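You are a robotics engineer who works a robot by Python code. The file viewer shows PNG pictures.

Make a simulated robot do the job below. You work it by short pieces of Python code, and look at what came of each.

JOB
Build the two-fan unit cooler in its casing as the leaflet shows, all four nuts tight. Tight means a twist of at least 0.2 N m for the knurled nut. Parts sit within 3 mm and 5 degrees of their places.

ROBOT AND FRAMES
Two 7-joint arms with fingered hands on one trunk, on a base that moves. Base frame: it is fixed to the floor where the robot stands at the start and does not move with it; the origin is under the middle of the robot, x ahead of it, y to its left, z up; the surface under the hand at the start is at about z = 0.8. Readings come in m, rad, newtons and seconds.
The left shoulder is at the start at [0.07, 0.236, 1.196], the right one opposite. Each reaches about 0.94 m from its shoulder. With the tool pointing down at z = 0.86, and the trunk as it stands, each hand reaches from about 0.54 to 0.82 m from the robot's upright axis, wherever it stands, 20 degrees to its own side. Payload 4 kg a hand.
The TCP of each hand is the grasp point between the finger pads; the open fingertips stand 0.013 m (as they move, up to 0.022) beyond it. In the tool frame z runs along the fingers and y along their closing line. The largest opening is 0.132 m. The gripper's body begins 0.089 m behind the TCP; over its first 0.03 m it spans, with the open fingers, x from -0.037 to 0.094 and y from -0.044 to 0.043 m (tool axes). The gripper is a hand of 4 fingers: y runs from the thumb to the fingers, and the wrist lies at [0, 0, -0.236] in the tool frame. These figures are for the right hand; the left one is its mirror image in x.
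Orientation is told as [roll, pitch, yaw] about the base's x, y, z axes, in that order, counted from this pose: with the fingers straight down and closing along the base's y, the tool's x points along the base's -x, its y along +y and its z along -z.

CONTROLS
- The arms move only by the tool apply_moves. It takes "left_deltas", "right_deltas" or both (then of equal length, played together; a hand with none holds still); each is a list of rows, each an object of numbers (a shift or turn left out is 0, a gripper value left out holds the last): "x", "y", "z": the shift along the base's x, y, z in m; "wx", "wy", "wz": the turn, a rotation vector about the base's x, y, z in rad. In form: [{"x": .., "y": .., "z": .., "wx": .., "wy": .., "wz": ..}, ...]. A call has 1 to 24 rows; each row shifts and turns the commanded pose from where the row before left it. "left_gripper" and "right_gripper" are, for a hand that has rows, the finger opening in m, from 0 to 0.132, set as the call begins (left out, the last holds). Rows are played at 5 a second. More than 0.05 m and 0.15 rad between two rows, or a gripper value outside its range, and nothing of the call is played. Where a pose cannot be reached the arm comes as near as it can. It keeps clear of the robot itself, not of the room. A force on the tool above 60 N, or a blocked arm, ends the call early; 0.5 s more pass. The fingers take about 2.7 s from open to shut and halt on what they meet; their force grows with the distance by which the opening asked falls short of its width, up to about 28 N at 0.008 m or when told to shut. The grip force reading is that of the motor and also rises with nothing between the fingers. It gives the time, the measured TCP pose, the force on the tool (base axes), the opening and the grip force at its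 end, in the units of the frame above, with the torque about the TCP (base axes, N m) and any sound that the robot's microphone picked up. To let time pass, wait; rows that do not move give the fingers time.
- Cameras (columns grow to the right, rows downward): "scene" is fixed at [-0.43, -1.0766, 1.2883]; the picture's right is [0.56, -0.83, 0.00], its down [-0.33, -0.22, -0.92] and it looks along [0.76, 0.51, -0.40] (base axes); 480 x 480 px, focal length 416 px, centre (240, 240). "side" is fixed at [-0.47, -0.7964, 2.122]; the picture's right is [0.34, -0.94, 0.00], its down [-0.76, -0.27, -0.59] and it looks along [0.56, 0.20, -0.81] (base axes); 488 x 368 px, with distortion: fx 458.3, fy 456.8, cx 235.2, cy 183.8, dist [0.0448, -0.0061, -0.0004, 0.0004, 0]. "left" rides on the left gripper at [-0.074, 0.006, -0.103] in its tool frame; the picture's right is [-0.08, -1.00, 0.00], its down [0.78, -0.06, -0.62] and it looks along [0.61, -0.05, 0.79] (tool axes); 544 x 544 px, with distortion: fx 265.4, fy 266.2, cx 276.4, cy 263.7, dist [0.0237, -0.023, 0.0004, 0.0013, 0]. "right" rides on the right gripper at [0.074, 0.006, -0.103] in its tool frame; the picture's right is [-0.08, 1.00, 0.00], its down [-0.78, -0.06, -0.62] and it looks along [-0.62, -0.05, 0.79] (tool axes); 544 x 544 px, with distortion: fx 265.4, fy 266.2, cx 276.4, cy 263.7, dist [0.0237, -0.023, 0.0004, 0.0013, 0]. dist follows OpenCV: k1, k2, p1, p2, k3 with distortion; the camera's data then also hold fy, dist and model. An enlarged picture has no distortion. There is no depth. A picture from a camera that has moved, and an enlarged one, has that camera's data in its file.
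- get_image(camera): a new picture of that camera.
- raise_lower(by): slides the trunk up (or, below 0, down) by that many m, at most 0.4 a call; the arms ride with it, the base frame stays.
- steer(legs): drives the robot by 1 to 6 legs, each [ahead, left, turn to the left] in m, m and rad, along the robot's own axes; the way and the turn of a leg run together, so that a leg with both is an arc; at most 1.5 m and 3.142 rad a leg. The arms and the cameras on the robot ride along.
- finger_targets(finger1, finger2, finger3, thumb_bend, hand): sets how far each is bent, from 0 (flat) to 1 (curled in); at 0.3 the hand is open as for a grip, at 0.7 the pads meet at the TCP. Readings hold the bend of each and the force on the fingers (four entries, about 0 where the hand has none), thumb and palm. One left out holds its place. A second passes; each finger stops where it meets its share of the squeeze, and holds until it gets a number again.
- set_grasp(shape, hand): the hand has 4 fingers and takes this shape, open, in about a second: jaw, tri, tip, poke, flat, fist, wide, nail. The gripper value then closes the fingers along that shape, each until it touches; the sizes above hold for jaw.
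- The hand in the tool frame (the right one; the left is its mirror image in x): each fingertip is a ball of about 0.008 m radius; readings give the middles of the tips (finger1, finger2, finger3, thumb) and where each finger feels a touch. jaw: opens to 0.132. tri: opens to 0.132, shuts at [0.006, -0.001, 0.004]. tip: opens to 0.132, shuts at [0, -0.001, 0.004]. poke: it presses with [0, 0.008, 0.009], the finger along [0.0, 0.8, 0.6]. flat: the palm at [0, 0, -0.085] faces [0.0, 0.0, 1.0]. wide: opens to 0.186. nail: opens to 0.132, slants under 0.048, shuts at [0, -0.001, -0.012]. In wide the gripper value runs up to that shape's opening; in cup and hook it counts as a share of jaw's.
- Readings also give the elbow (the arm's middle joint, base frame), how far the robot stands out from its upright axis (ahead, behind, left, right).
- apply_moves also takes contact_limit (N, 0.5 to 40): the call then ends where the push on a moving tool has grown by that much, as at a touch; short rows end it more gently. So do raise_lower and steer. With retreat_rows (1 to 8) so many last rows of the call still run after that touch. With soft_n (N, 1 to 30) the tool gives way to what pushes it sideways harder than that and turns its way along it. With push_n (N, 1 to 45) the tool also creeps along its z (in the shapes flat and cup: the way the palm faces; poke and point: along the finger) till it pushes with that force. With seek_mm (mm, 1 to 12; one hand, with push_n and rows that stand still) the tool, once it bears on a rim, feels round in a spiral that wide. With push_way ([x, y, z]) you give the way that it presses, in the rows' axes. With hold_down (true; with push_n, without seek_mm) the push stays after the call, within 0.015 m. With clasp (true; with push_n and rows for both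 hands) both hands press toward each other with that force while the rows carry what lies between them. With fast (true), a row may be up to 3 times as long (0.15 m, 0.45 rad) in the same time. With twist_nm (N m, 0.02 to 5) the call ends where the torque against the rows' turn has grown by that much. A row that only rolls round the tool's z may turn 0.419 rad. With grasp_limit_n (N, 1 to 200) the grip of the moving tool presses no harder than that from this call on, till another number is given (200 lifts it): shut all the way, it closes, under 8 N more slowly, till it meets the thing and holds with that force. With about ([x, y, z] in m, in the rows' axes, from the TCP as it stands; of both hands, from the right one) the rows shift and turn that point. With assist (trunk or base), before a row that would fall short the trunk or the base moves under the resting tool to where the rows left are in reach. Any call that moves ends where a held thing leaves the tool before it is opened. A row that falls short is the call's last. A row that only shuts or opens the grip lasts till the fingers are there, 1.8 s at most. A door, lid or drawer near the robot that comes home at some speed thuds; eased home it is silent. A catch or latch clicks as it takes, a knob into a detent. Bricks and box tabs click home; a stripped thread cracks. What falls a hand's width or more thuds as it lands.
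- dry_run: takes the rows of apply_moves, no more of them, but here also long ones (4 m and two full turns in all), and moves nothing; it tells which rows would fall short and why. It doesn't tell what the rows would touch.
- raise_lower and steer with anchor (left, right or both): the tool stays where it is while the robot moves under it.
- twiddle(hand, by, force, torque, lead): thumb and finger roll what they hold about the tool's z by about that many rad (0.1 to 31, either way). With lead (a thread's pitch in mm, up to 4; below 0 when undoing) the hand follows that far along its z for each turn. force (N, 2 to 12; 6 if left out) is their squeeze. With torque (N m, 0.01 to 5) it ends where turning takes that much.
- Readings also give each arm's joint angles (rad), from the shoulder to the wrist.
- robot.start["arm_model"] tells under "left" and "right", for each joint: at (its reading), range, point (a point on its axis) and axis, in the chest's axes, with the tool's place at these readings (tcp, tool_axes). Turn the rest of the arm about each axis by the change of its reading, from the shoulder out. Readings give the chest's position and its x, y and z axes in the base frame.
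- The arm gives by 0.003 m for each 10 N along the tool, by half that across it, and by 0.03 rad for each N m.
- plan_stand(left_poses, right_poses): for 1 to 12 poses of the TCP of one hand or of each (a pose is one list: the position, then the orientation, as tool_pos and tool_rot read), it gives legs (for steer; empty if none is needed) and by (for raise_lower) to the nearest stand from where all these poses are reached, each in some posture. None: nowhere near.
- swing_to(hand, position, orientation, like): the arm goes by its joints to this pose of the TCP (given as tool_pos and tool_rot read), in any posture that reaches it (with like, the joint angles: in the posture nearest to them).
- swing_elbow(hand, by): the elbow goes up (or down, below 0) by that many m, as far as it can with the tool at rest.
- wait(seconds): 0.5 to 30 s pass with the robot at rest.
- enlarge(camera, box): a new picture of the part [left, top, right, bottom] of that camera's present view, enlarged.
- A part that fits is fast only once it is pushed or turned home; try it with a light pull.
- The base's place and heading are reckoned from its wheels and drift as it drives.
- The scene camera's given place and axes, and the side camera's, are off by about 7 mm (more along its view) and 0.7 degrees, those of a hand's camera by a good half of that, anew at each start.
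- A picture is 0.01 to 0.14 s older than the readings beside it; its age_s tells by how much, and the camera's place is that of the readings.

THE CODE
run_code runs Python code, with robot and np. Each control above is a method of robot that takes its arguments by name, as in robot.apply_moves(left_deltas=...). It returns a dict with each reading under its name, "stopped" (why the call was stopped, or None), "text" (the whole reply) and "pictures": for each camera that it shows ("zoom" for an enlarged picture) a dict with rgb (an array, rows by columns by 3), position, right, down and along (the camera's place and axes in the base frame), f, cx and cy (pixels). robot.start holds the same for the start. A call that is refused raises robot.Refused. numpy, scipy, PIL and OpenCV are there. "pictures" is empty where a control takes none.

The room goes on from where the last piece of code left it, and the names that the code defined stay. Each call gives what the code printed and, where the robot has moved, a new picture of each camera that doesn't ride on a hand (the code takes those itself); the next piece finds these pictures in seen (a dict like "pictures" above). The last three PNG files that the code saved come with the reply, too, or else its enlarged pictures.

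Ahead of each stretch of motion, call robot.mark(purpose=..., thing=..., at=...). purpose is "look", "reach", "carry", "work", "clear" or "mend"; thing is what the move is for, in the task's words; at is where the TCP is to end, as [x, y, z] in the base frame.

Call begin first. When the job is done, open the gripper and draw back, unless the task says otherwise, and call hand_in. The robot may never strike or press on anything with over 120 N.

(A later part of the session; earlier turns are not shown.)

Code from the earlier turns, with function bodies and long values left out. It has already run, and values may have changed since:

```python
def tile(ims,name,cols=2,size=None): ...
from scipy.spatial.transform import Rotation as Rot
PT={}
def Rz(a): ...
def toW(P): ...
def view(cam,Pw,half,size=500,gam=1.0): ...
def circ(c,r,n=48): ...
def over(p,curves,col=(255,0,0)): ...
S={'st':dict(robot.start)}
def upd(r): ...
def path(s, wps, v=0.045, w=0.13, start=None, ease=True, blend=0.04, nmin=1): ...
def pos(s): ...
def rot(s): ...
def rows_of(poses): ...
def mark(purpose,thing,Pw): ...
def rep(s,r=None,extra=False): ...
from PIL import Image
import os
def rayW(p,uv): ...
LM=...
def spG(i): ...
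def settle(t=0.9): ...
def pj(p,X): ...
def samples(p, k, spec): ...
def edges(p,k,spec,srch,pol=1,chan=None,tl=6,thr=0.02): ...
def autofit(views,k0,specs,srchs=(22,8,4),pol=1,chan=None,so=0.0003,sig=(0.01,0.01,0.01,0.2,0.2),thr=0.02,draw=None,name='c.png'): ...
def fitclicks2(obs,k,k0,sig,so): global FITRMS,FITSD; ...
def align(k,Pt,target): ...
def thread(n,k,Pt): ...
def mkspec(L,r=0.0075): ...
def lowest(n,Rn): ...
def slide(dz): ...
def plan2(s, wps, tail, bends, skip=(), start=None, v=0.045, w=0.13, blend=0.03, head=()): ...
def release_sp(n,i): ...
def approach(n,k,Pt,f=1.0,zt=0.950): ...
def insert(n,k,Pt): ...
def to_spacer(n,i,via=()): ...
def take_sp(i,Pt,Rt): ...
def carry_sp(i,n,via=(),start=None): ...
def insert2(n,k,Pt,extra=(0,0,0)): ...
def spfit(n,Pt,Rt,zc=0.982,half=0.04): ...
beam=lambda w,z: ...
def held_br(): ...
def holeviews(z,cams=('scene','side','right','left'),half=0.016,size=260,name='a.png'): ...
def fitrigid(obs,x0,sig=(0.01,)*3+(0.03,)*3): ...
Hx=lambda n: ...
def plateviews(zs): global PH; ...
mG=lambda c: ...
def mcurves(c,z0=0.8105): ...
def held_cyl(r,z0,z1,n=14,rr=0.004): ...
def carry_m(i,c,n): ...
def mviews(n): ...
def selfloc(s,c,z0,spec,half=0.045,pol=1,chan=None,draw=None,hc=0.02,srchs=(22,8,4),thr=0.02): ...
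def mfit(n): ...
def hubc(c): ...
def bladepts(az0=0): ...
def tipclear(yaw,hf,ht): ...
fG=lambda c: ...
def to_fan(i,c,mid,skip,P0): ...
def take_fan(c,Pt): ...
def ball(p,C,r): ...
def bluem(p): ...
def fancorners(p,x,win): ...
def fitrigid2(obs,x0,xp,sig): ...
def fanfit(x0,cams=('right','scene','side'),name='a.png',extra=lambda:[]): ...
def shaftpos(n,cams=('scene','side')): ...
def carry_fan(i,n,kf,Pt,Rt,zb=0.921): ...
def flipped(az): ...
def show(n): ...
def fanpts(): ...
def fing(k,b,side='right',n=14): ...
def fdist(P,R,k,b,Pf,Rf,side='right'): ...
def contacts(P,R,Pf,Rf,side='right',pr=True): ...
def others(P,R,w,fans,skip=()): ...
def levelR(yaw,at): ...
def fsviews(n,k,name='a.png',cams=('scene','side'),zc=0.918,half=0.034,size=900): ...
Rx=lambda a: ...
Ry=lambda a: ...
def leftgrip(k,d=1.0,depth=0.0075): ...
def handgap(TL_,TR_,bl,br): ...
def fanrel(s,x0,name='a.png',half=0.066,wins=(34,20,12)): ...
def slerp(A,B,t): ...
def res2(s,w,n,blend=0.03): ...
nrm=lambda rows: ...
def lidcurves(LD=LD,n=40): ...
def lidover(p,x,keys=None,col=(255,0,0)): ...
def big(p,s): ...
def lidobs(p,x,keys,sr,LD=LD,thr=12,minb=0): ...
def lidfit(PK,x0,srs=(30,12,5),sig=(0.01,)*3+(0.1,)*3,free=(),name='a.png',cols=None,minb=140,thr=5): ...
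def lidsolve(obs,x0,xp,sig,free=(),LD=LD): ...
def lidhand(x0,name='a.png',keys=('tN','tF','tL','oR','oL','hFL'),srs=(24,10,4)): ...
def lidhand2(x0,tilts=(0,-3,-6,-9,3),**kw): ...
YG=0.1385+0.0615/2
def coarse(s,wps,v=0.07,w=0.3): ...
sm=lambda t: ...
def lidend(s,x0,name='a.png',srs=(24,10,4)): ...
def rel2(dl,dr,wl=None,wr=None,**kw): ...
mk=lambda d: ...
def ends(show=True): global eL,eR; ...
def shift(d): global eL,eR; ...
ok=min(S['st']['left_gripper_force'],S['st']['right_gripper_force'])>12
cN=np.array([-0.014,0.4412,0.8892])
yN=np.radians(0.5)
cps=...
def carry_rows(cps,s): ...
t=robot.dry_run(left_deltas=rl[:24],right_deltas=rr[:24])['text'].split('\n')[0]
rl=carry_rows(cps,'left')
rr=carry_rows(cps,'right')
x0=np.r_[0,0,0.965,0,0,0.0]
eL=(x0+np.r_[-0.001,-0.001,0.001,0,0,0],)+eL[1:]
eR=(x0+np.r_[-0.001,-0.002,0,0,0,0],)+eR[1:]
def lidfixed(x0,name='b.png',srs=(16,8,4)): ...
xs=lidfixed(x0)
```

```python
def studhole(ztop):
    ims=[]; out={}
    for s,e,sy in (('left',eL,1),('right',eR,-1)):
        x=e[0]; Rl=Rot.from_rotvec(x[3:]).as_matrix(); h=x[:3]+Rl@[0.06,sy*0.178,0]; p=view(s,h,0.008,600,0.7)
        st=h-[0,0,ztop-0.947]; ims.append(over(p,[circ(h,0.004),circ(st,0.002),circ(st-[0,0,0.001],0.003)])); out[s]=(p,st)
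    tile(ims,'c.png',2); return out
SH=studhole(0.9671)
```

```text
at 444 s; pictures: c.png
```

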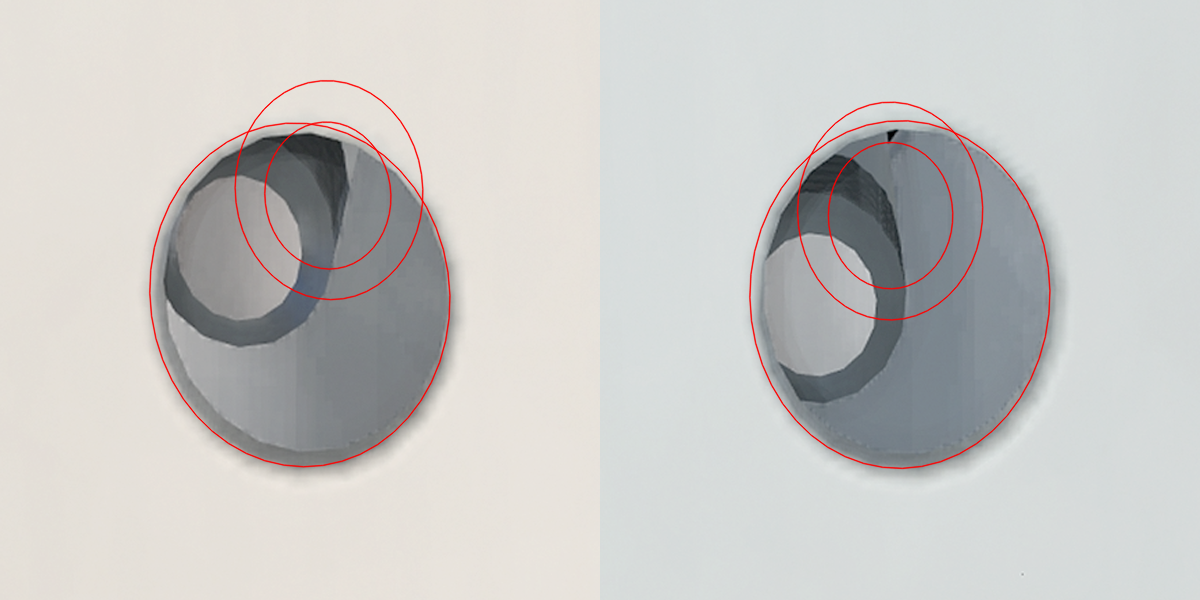

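```python
def stoff(SH,uvs):
    o={}
    for s in SH:
        p,st=SH[s]; c,d=rayW(p,uvs[s]); X=c+d*(st[2]-c[2])/d[2]; o[s]=X-st; print(s,np.round(o[s]*1000,2))
    return o
o=stoff(SH,dict(left=(238,248),right=(216,304)))
dL=o['left']*0.9+[0,0,-0.0145]; dR=o['right']*0.9+[0,0,-0.0145]; dL[1]=dR[1]=(dL[1]+dR[1])/2
fr=np.array([0.3,0.3,0.22,0.12,0.06]); fl=np.array([0.45,0.35,0.2,0,0])
mk=lambda d:[d*[0,0,1]*a+d*[1,1,0]*b for a,b in zip(fr,fl)]
rel2(mk(dL),mk(dR),contact_limit=3); settle(); shift((dL+dR)/2); ends(False)
xs=lidfixed(xs+np.r_[(dL+dR)/2,0,0,0]); SH=studhole(xs[2])
```

```text
left [-1.62  2.8   0.  ]
right [-2.21  2.63  0.  ]
left t=445.1 [-0.0021  0.1693  0.945 ] yaw 0.1 lean (0.4,-0.1) F [-0.9  3.4 -4.1] T [ 0.41 -0.03  0.  ] open 0.0524 grip 19.7 | stop: -
right t=445.1 [-0.0023 -0.1708  0.9436] yaw 179.8 lean (0.2,0.4) F [ 0.9 -3.  -4.3] T [-0.37  0.02 -0.07] open 0.0525 grip 20.3 | stop: -
lid [-0.0018 -0.0004  0.9544] rot [ 0.13  0.13 -0.01] sd [0.12 0.05 0.13] [0.05 0.07 0.04] n 121 inl 121 med 0.06 {}
left grip point in tool [ 0.3 -0.8 -8.3] rel rot [-0.07 -0.28 -0.05]
lid [-0.0006 -0.001   0.9532] rot [ 0.22  0.07 -0.08] sd [0.12 0.05 0.12] [0.04 0.07 0.04] n 122 inl 121 med 0.06 {}
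right grip point in tool [ 0.5 -0.4 -8.6] rel rot [0.79 0.05 0.25]
lid [-0.0007  0.0003  0.9531] rot [0.19 0.11 0.1 ] sd [0.05 0.08 0.05] [0.01 0.03 0.02] n 353 inl 337 med 0.16 {}
at 445 s; pictures: scene, side, b.png, c.png
```

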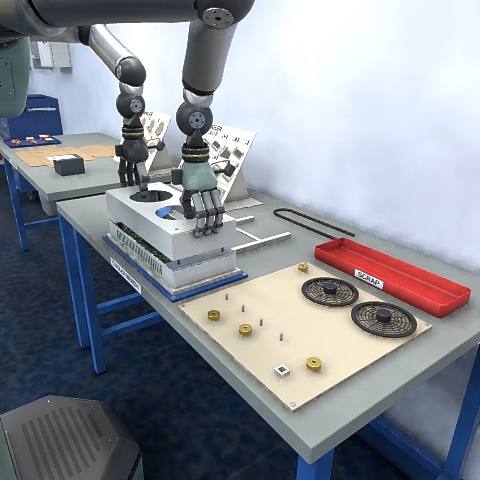

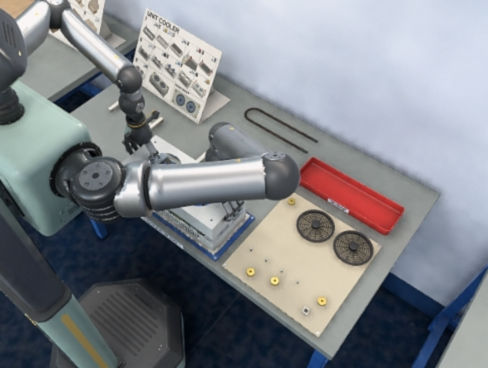

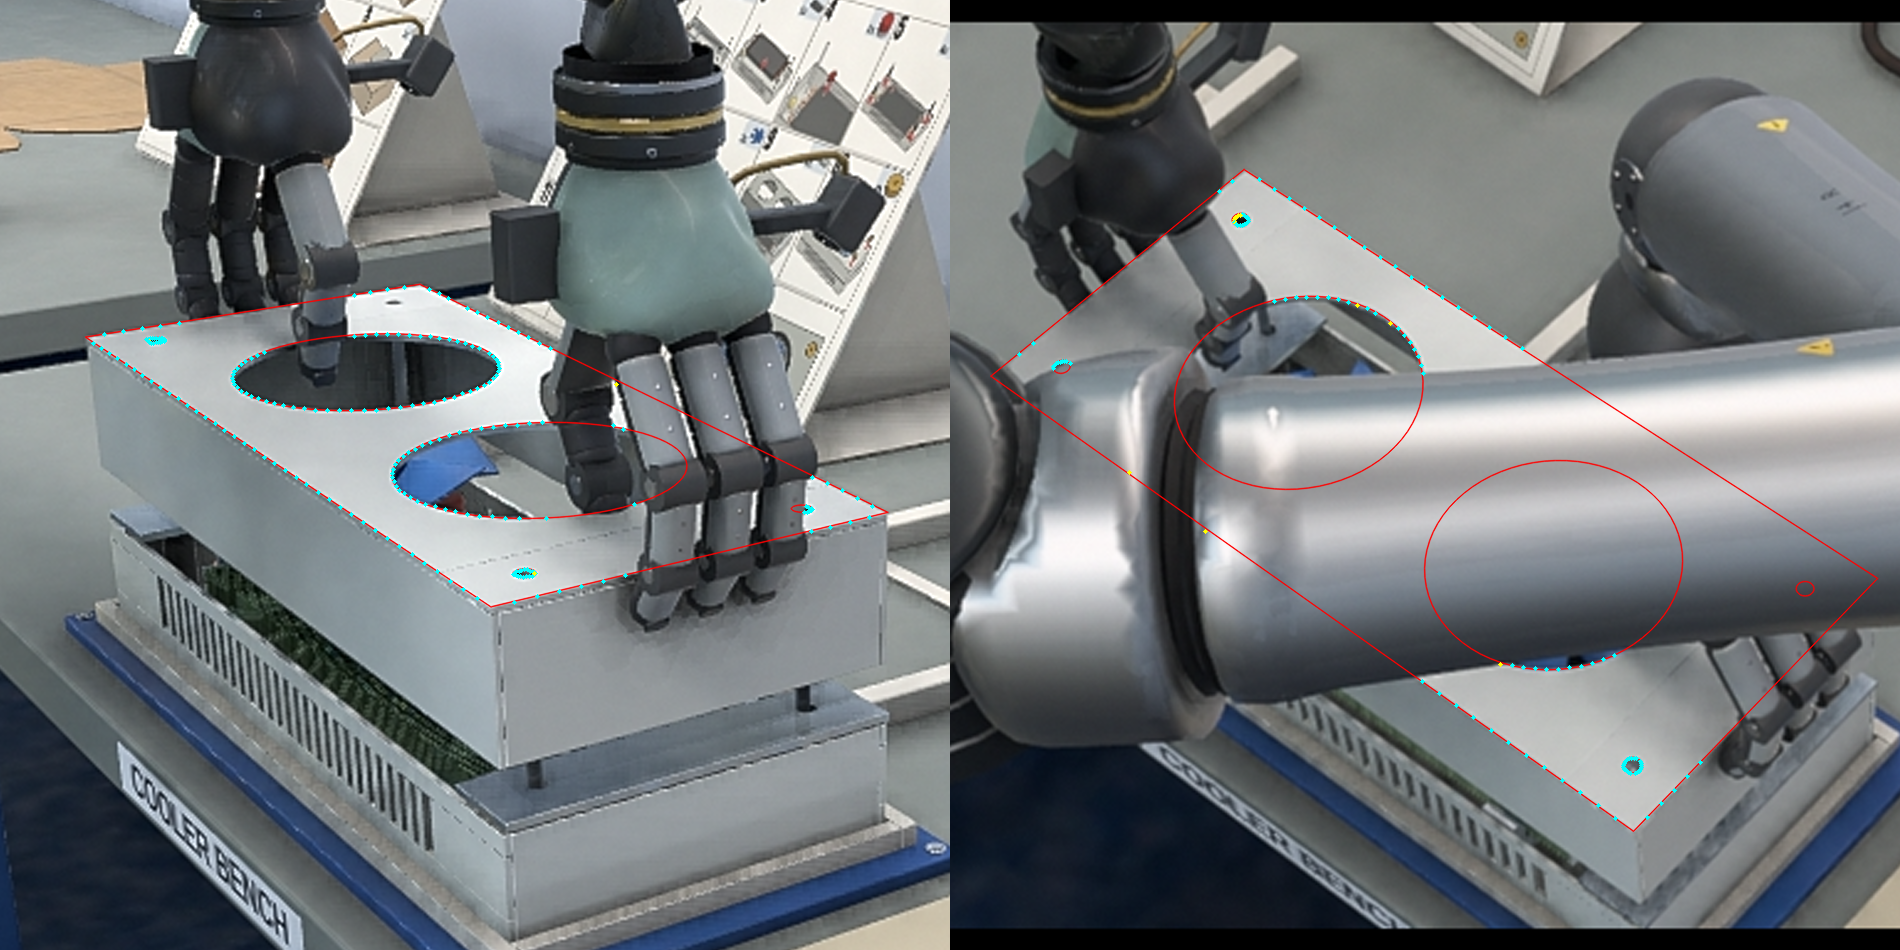

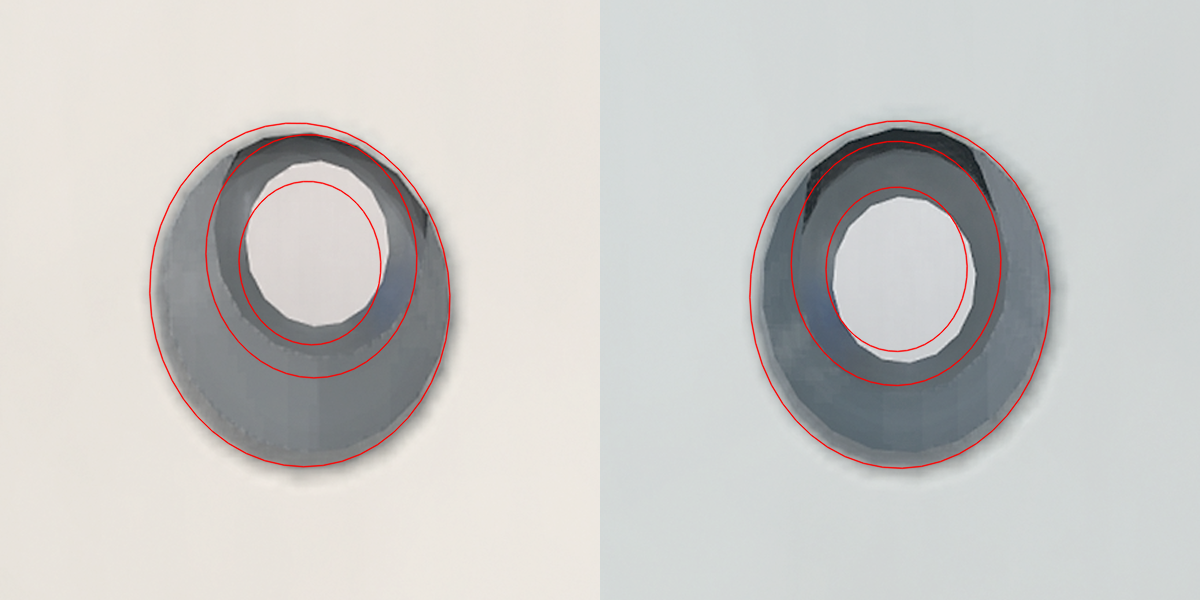

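```python
st_=[0.002]*8+[0.0015,0.0015,0.001,0.001,0.001,0.001]
dl=[np.array([0,0,-z_]) for z_ in st_]; dr=[d.copy() for d in dl]; dl[0]+=[0.0005,-0.0002,-0.001]; dr[0]+=[0,-0.0002,0]
rel2(dl,dr,contact_limit=3.5); settle(); rep('left',extra=True); rep('right',extra=True)
dz=pos('right')[2]-0.9436; shift([0,0,dz]); ends(); xs=lidfixed(xs+np.r_[0,0,dz,0,0,0])
```

```text
left t=447.9 [0.0006 0.1692 0.9256] yaw -0.1 lean (0.3,-0.1) F [-0.5  0.3 -3.8] T [ 0.39 -0.05 -0.1 ] open 0.0524 grip 20.3 | stop: stopped in row 11 (left hand): the force on the tool changed by as much as was asked; the commanded pose now l
right t=447.9 [-0.0029 -0.1718  0.9261] yaw 179.6 lean (0.0,0.7) F [-0.  -0.5 -3.6] T [-0.36  0.04 -0.14] open 0.0526 grip 20.4 | stop: stopped in row 11 (left hand): the force on the tool changed by as much as was asked; the commanded pose now l
left t=447.9 [0.0006 0.1692 0.9256] yaw -0.1 lean (0.3,-0.1) F [-0.5  0.3 -3.8] T [ 0.39 -0.05 -0.1 ] open 0.0524 grip 20.3 | stop: stopped in row 11 (left hand): the force on the tool changed by as much as was asked; the commanded pose now l
   q [1.6, 0.36, -2.06, 1.96, -1.12, -0.15, -1.59] cz 1.3724 ff [6.9, 6.7, 7.5, 0.0, 21.3, 0.0] tips(mm) [[-23.0, 33.8, 6.3], [-0.7, 34.1, 5.4], [23.0, 33.8, 6.0], [0.3, -36.8, 2.6]]
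   touch [[-23.0, 27.7, 5.6], [0.2, 27.1, 4.5], [23.3, 29.7, 6.5], [0.2, -31.8, -2.8]]
right t=447.9 [-0.0029 -0.1718  0.9261] yaw 179.6 lean (0.0,0.7) F [-0.  -0.5 -3.6] T [-0.36  0.04 -0.14] open 0.0526 grip 20.4 | stop: stopped in row 11 (left hand): the force on the tool changed by as much as was asked; the commanded pose now l
   q [1.65, 0.9, -2.15, 2.11, -1.1, -0.22, -1.97] cz 1.3724 ff [7.7, 6.6, 6.7, 0.0, 21.8, 0.1] tips(mm) [[23.8, 34.4, 5.1], [0.1, 35.7, 5.3], [-23.9, 36.1, 5.0], [1.0, -35.5, 3.3]]
   touch [[21.9, 30.4, 5.0], [-0.7, 30.2, 4.2], [-23.3, 29.4, 4.6], [-0.7, -29.7, -4.2]]
lid [-0.0024  0.      0.9359] rot [-0.3  -0.12 -0.37] sd [0.13 0.05 0.13] [0.05 0.08 0.05] n 111 inl 110 med 0.07 {}
left grip point in tool [ 0.4 -0.9 -8.4] rel rot [-0.3  -0.49 -0.31]
lid [-0.0014 -0.0001  0.9354] rot [ 0.03 -0.01 -0.3 ] sd [0.12 0.05 0.13] [0.05 0.07 0.05] n 116 inl 112 med 0.08 {}
right grip point in tool [ 0.5 -0.7 -8.8] rel rot [0.55 0.02 0.18]
lid [-0.0007  0.0001  0.9348] rot [-0.22 -0.17 -0.27] sd [0.05 0.09 0.05] [0.01 0.03 0.02] n 321 inl 313 med 0.16 {}
at 448 s; pictures: scene, side, a.png, b.png
```

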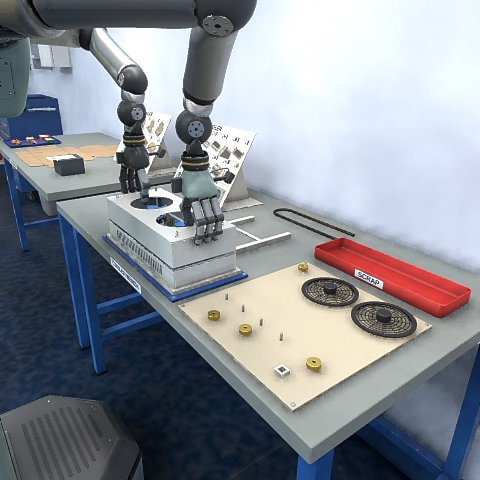

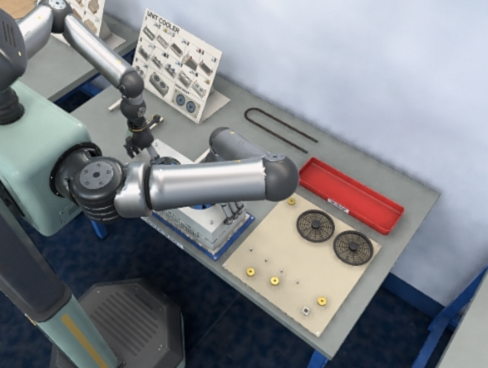

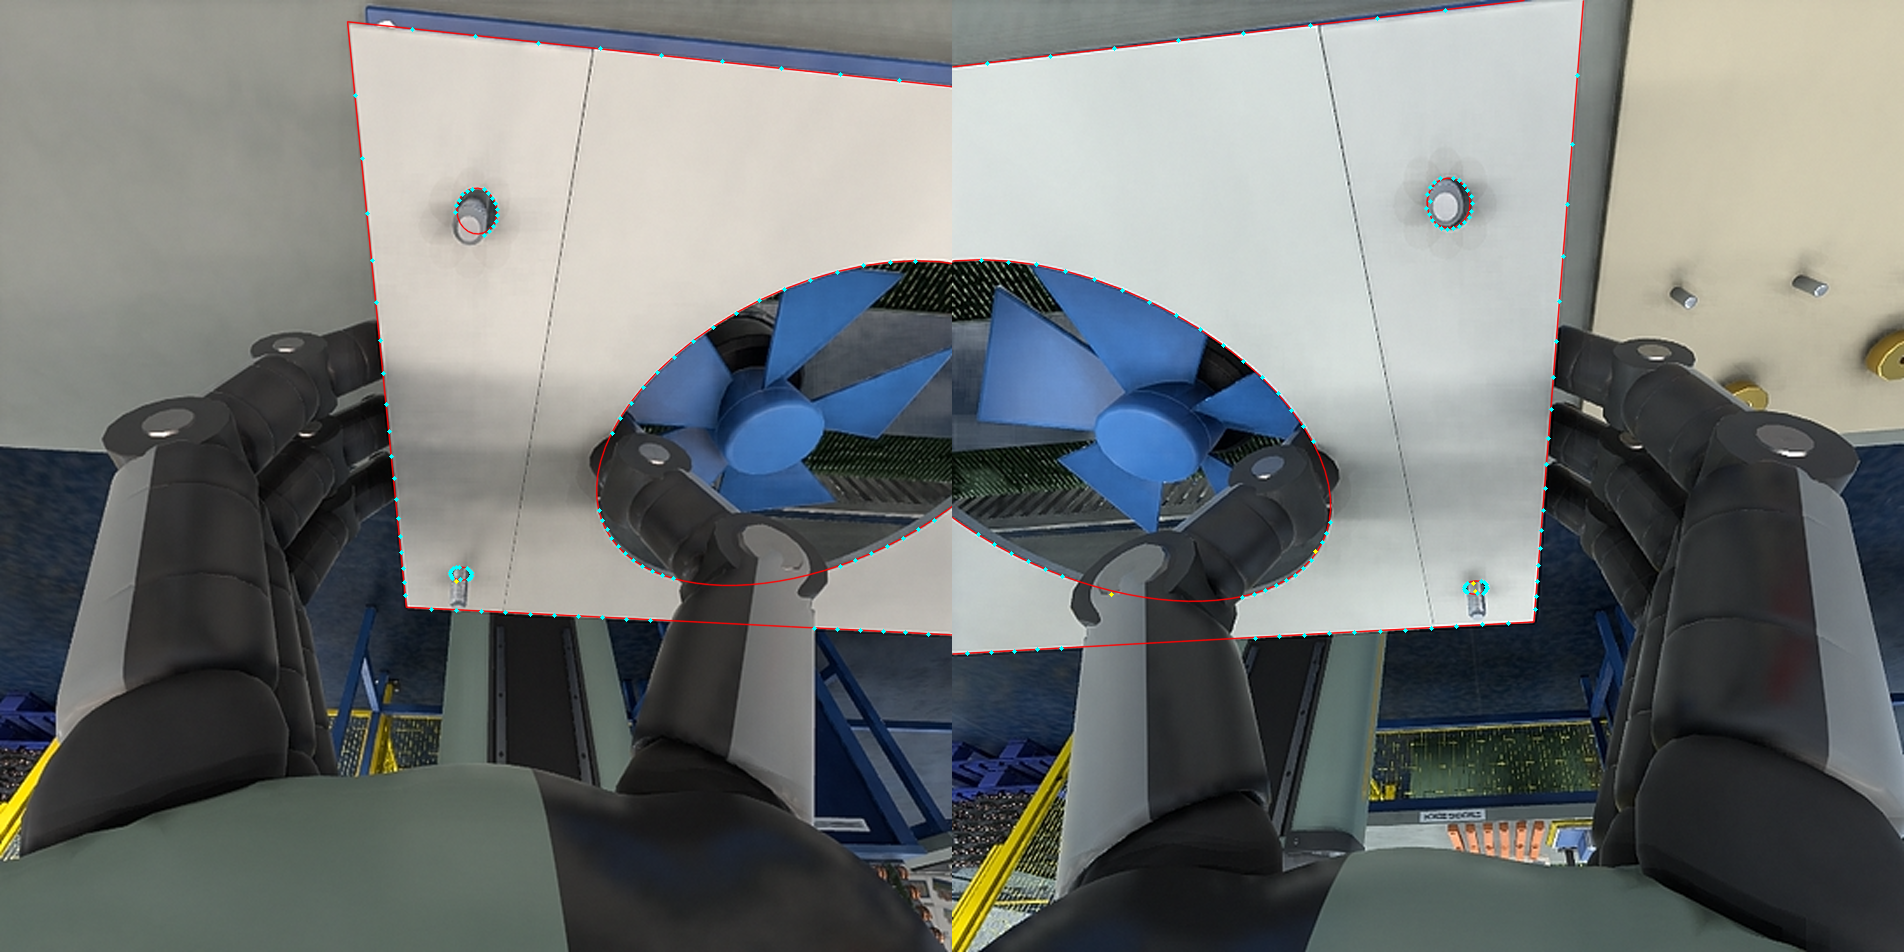

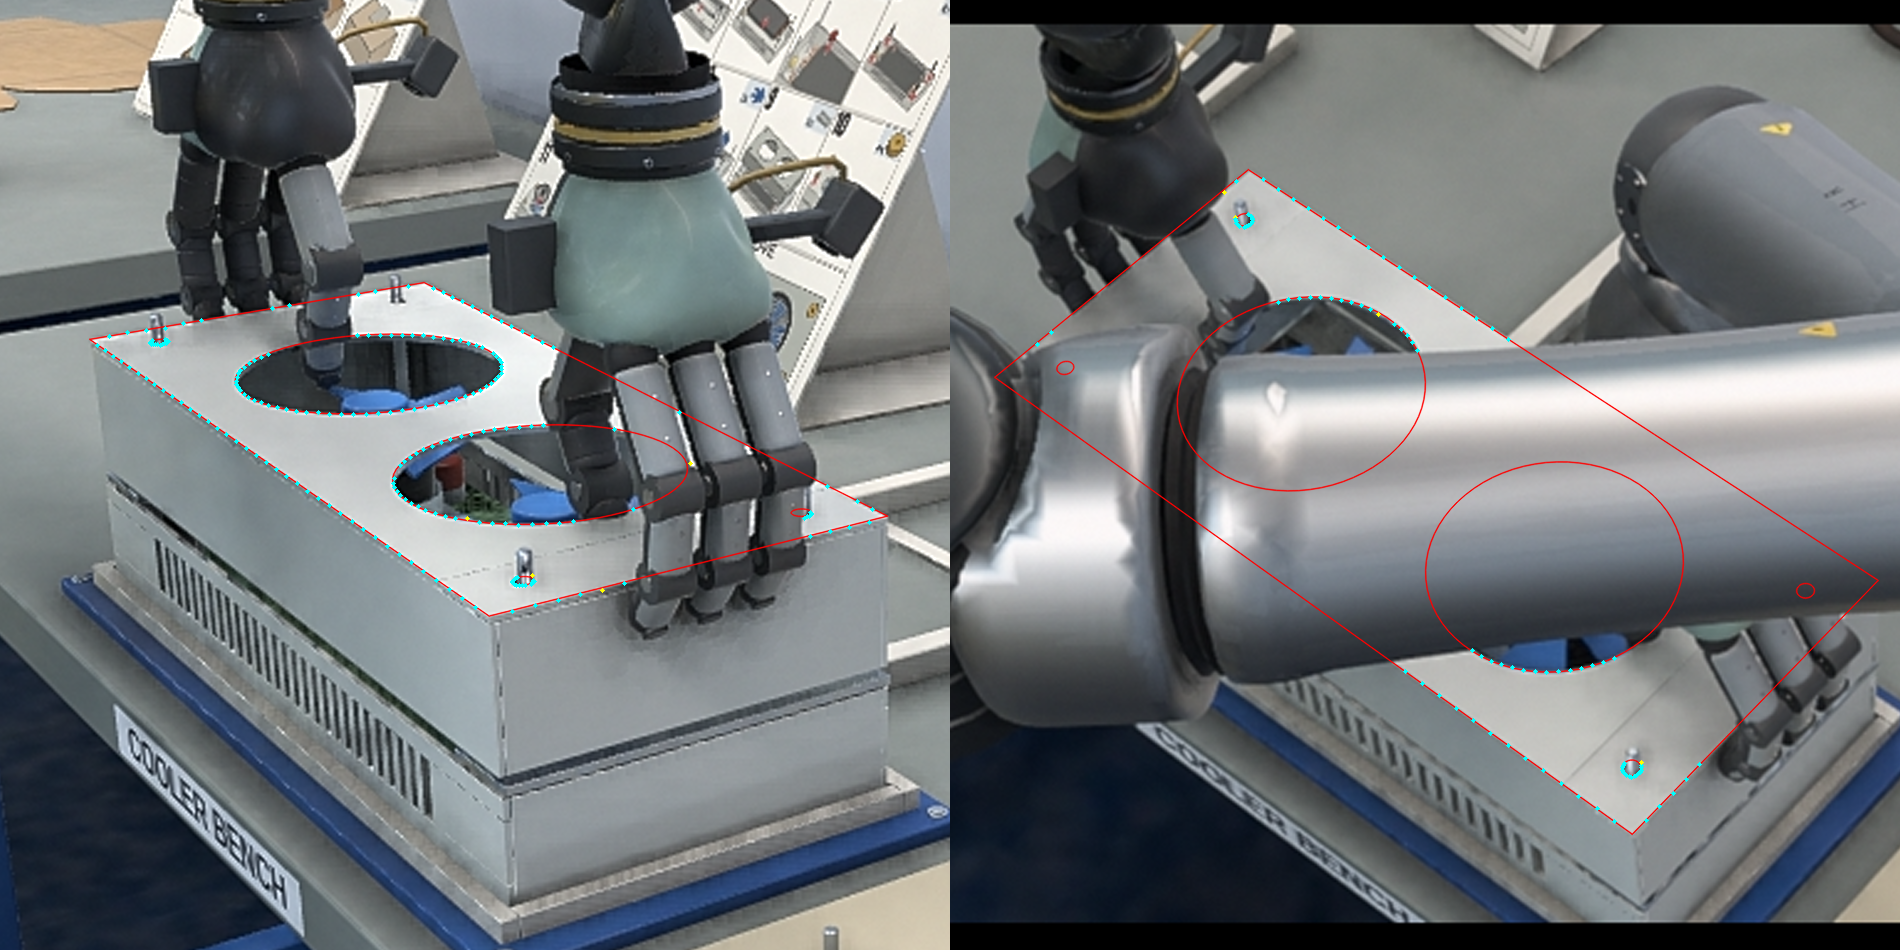

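```python
dl=[np.array([-0.0004,0,-0.0005]),np.array([-0.0003,0,-0.0005])]+[np.array([0,0,-0.0005])]*5; dr=[np.array([0.0007,0,-0.0012]),np.array([0.0006,0,-0.0011])]+[np.array([0,0,-0.0005])]*5
z0_=pos('right')[2]; rel2(dl,dr,contact_limit=3.5); upd(robot.wait(seconds=0.6)); rep('left',extra=True); rep('right',extra=True)
dz=pos('right')[2]-z0_; xs=lidfixed(xs+np.r_[0,0,dz,0,0,0])
```

```text
left t=449.5 [-0.0014  0.1688  0.9244] yaw -0.0 lean (0.5,-0.0) F [-0.4  0.2 -2.5] T [ 0.41 -0.    0.03] open 0.0524 grip 19.8 | stop: stopped in row 5 (left hand): the force on the tool changed by as much as was asked; the commanded pose now li
right t=449.5 [-0.     -0.1725  0.9248] yaw 180.0 lean (-0.1,0.2) F [-0.3 -1.  -4.3] T [-0.42  0.02 -0.13] open 0.0526 grip 19.9 | stop: stopped in row 5 (left hand): the force on the tool changed by as much as was asked; the commanded pose now li
left t=450.1 [-0.0013  0.1689  0.9244] yaw -0.0 lean (0.5,-0.0) F [-0.3  1.1 -2.1] T [ 0.38 -0.02  0.02] open 0.0524 grip 20.2 | stop: -
   q [1.6, 0.36, -2.06, 1.97, -1.12, -0.15, -1.59] cz 1.3725 ff [7.4, 6.6, 7.1, 0.0, 23.0, 0.0] tips(mm) [[-23.0, 33.8, 6.3], [-0.7, 34.1, 5.4], [23.0, 33.8, 6.0], [0.3, -36.8, 2.6]]
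   meanF [-0.5  1.1 -2.1]   touch [[-22.8, 28.1, 5.7], [-0.4, 28.2, 5.0], [23.1, 28.0, 7.4], [-0.1, -32.0, -2.0]]
right t=450.1 [-0.     -0.1725  0.9248] yaw 180.0 lean (-0.1,0.2) F [-0.8 -1.3 -3.9] T [-0.38  0.06 -0.12] open 0.0526 grip 20.4 | stop: -
   q [1.64, 0.9, -2.15, 2.1, -1.09, -0.22, -1.99] cz 1.3725 ff [7.5, 6.8, 7.0, 0.0, 21.6, 0.1] tips(mm) [[23.8, 34.4, 5.1], [0.1, 35.7, 5.3], [-23.9, 36.1, 5.0], [1.0, -35.5, 3.3]]
   meanF [-0.3 -1.  -3.8]   touch [[22.3, 30.4, 4.8], [0.0, 30.2, 4.7], [-23.5, 30.0, 5.2], [-1.1, -30.1, -3.3]]
lid [-0.      0.0005  0.9331] rot [ 0.16 -0.17  0.1 ] sd [0.05 0.1  0.05] [0.01 0.03 0.02] n 325 inl 310 med 0.16 {}
at 450 s; pictures: scene, side, b.png
```

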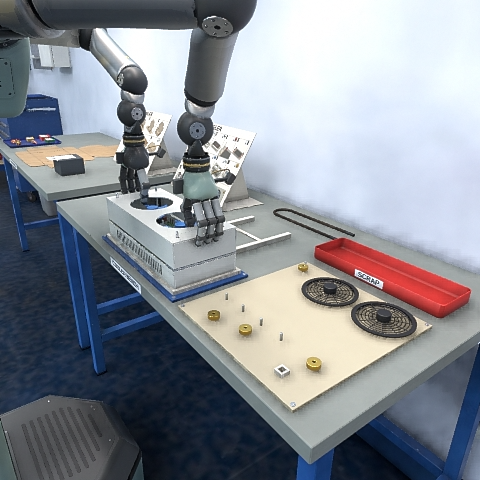

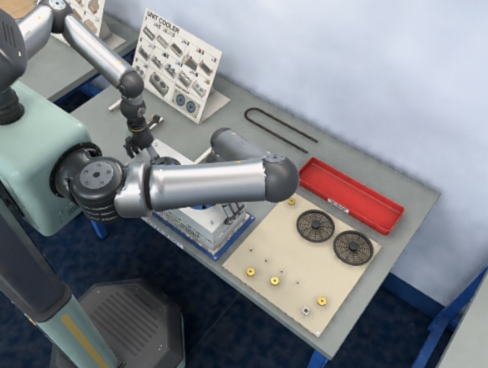

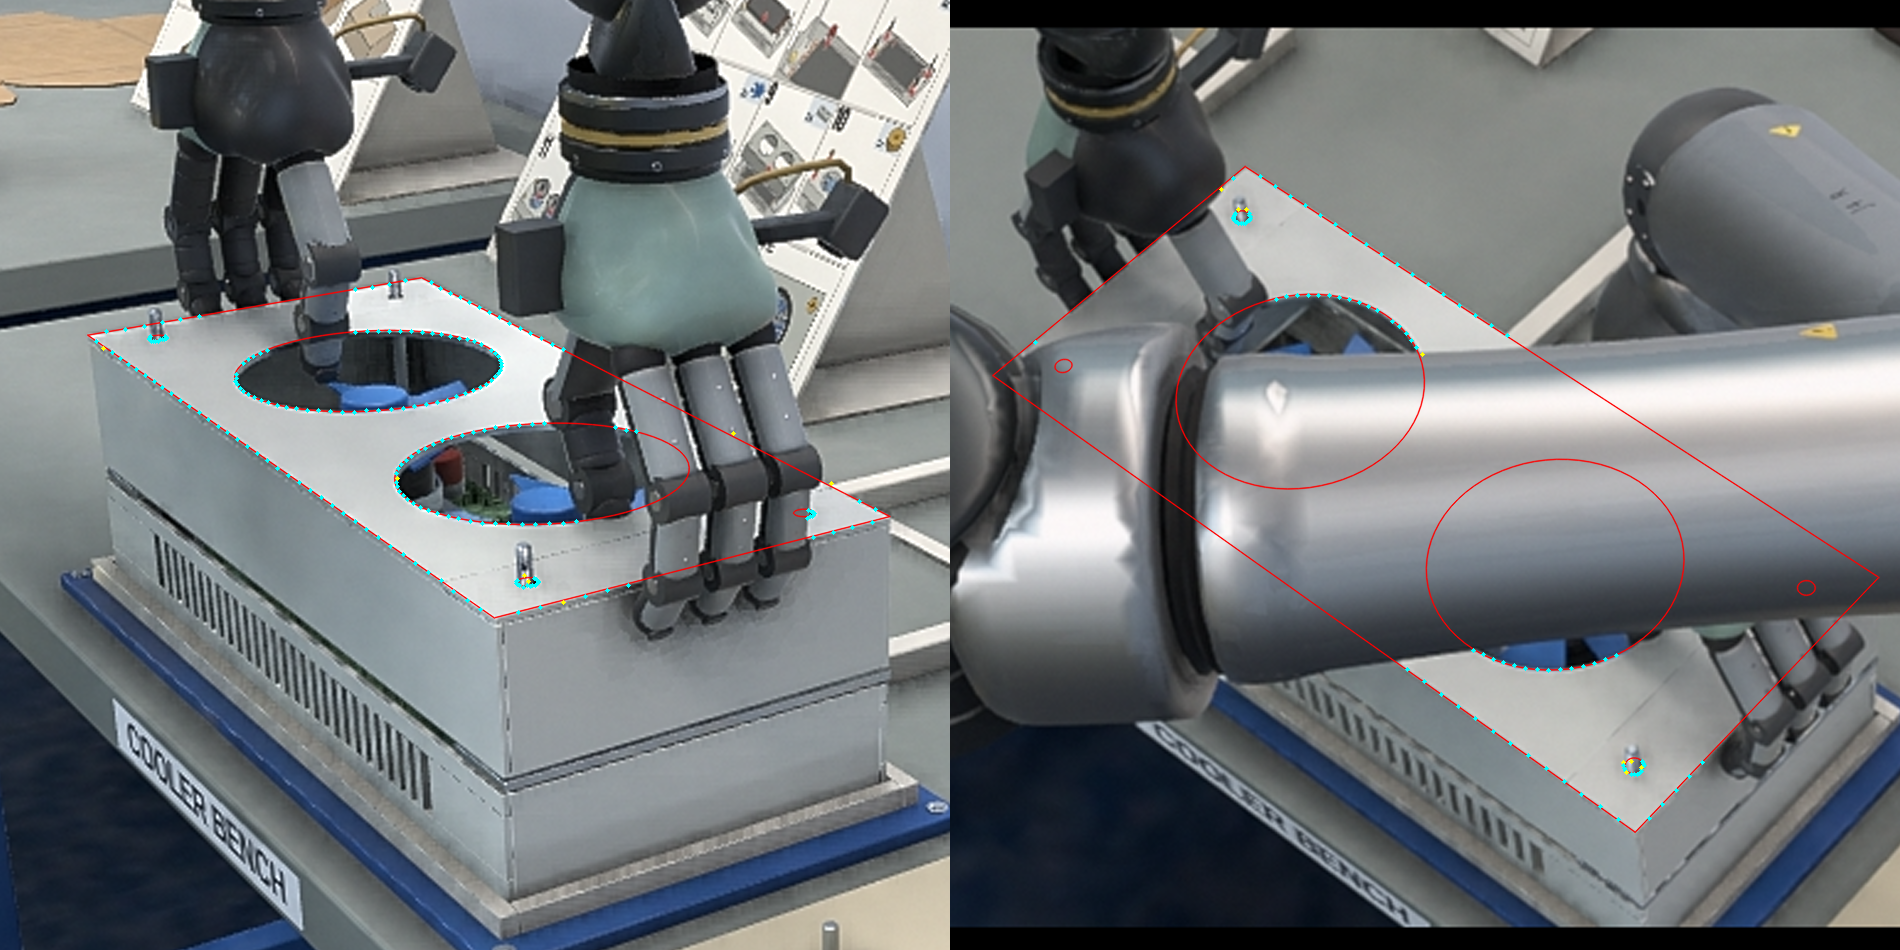

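```python
mark('clear','lid',[0,-YG,0.97])
rel2([(0,0,0)],[(0,0,0)],left_gripper=0.078,right_gripper=0.078); rep('left',extra=True); rep('right',extra=True)
xs=lidfixed(xs)
ims=[view(cam,toW(PT['nut2']) if 'nut2' in PT else np.array([-0.0472,-0.4145,0.82]),0.022,600)['rgb'] for cam in ('scene','side')]+[view('scene',np.array([-0.06,-0.178,0.94]),0.022,600)['rgb']]
tile(ims,'a.png',3); print(LM)
```

```text
left t=452.1 [-0.001   0.1719  0.9236] yaw -0.0 lean (0.5,-0.0) F [-0.2 -0.8  1.1] T [-0.05 -0.06  0.01] open 0.0783 grip 0.1 | stop: -
right t=452.1 [-0.0008 -0.1697  0.9219] yaw 180.0 lean (0.1,0.1) F [ 0.  -0.7 -0.2] T [ 0.01  0.01 -0.02] open 0.0775 grip 0.0 | stop: -
left t=452.1 [-0.001   0.1719  0.9236] yaw -0.0 lean (0.5,-0.0) F [-0.2 -0.8  1.1] T [-0.05 -0.06  0.01] open 0.0783 grip 0.1 | stop: -
   q [1.6, 0.37, -2.06, 1.97, -1.12, -0.15, -1.59] cz 1.3716 ff [0.0, 0.1, 0.0, 0.0, 0.7, 0.0] tips(mm) [[-23.0, 46.4, 6.2], [0.6, 47.2, 6.1], [24.0, 46.6, 6.8], [-0.2, -48.6, 4.3]]
   meanF [-0.1  0.7 -0.2]   touch [None, None, None, [0.5, -54.3, 13.6]]
right t=452.1 [-0.0008 -0.1697  0.9219] yaw 180.0 lean (0.1,0.1) F [ 0.  -0.7 -0.2] T [ 0.01  0.01 -0.02] open 0.0775 grip 0.0 | stop: -
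   q [1.64, 0.89, -2.15, 2.09, -1.09, -0.22, -1.99] cz 1.3716 ff [0.0, 0.1, 0.1, 0.0, 0.1, 0.0] tips(mm) [[22.3, 47.2, 5.7], [0.0, 46.1, 4.9], [-22.6, 46.6, 6.3], [-0.1, -49.0, 3.6]]
   meanF [-0.2 -0.5 -0.7]lid [-0.0003  0.0009  0.9315] rot [ 0.02 -0.01  0.18] sd [0.06 0.1  0.06] [0.01 0.03 0.02] n 321 inl 308 med 0.17 {}
['nut1', 'nut2', 'nut3', 'nut4', 'bNL', 'bNR', 'bFL', 'jNR', 'jFR', 'jNL', 'jFL', 'lidNR', 'lidFR', 'lidNL', 'lidFL']
at 452 s; pictures: scene, side, b.png, a.png
```

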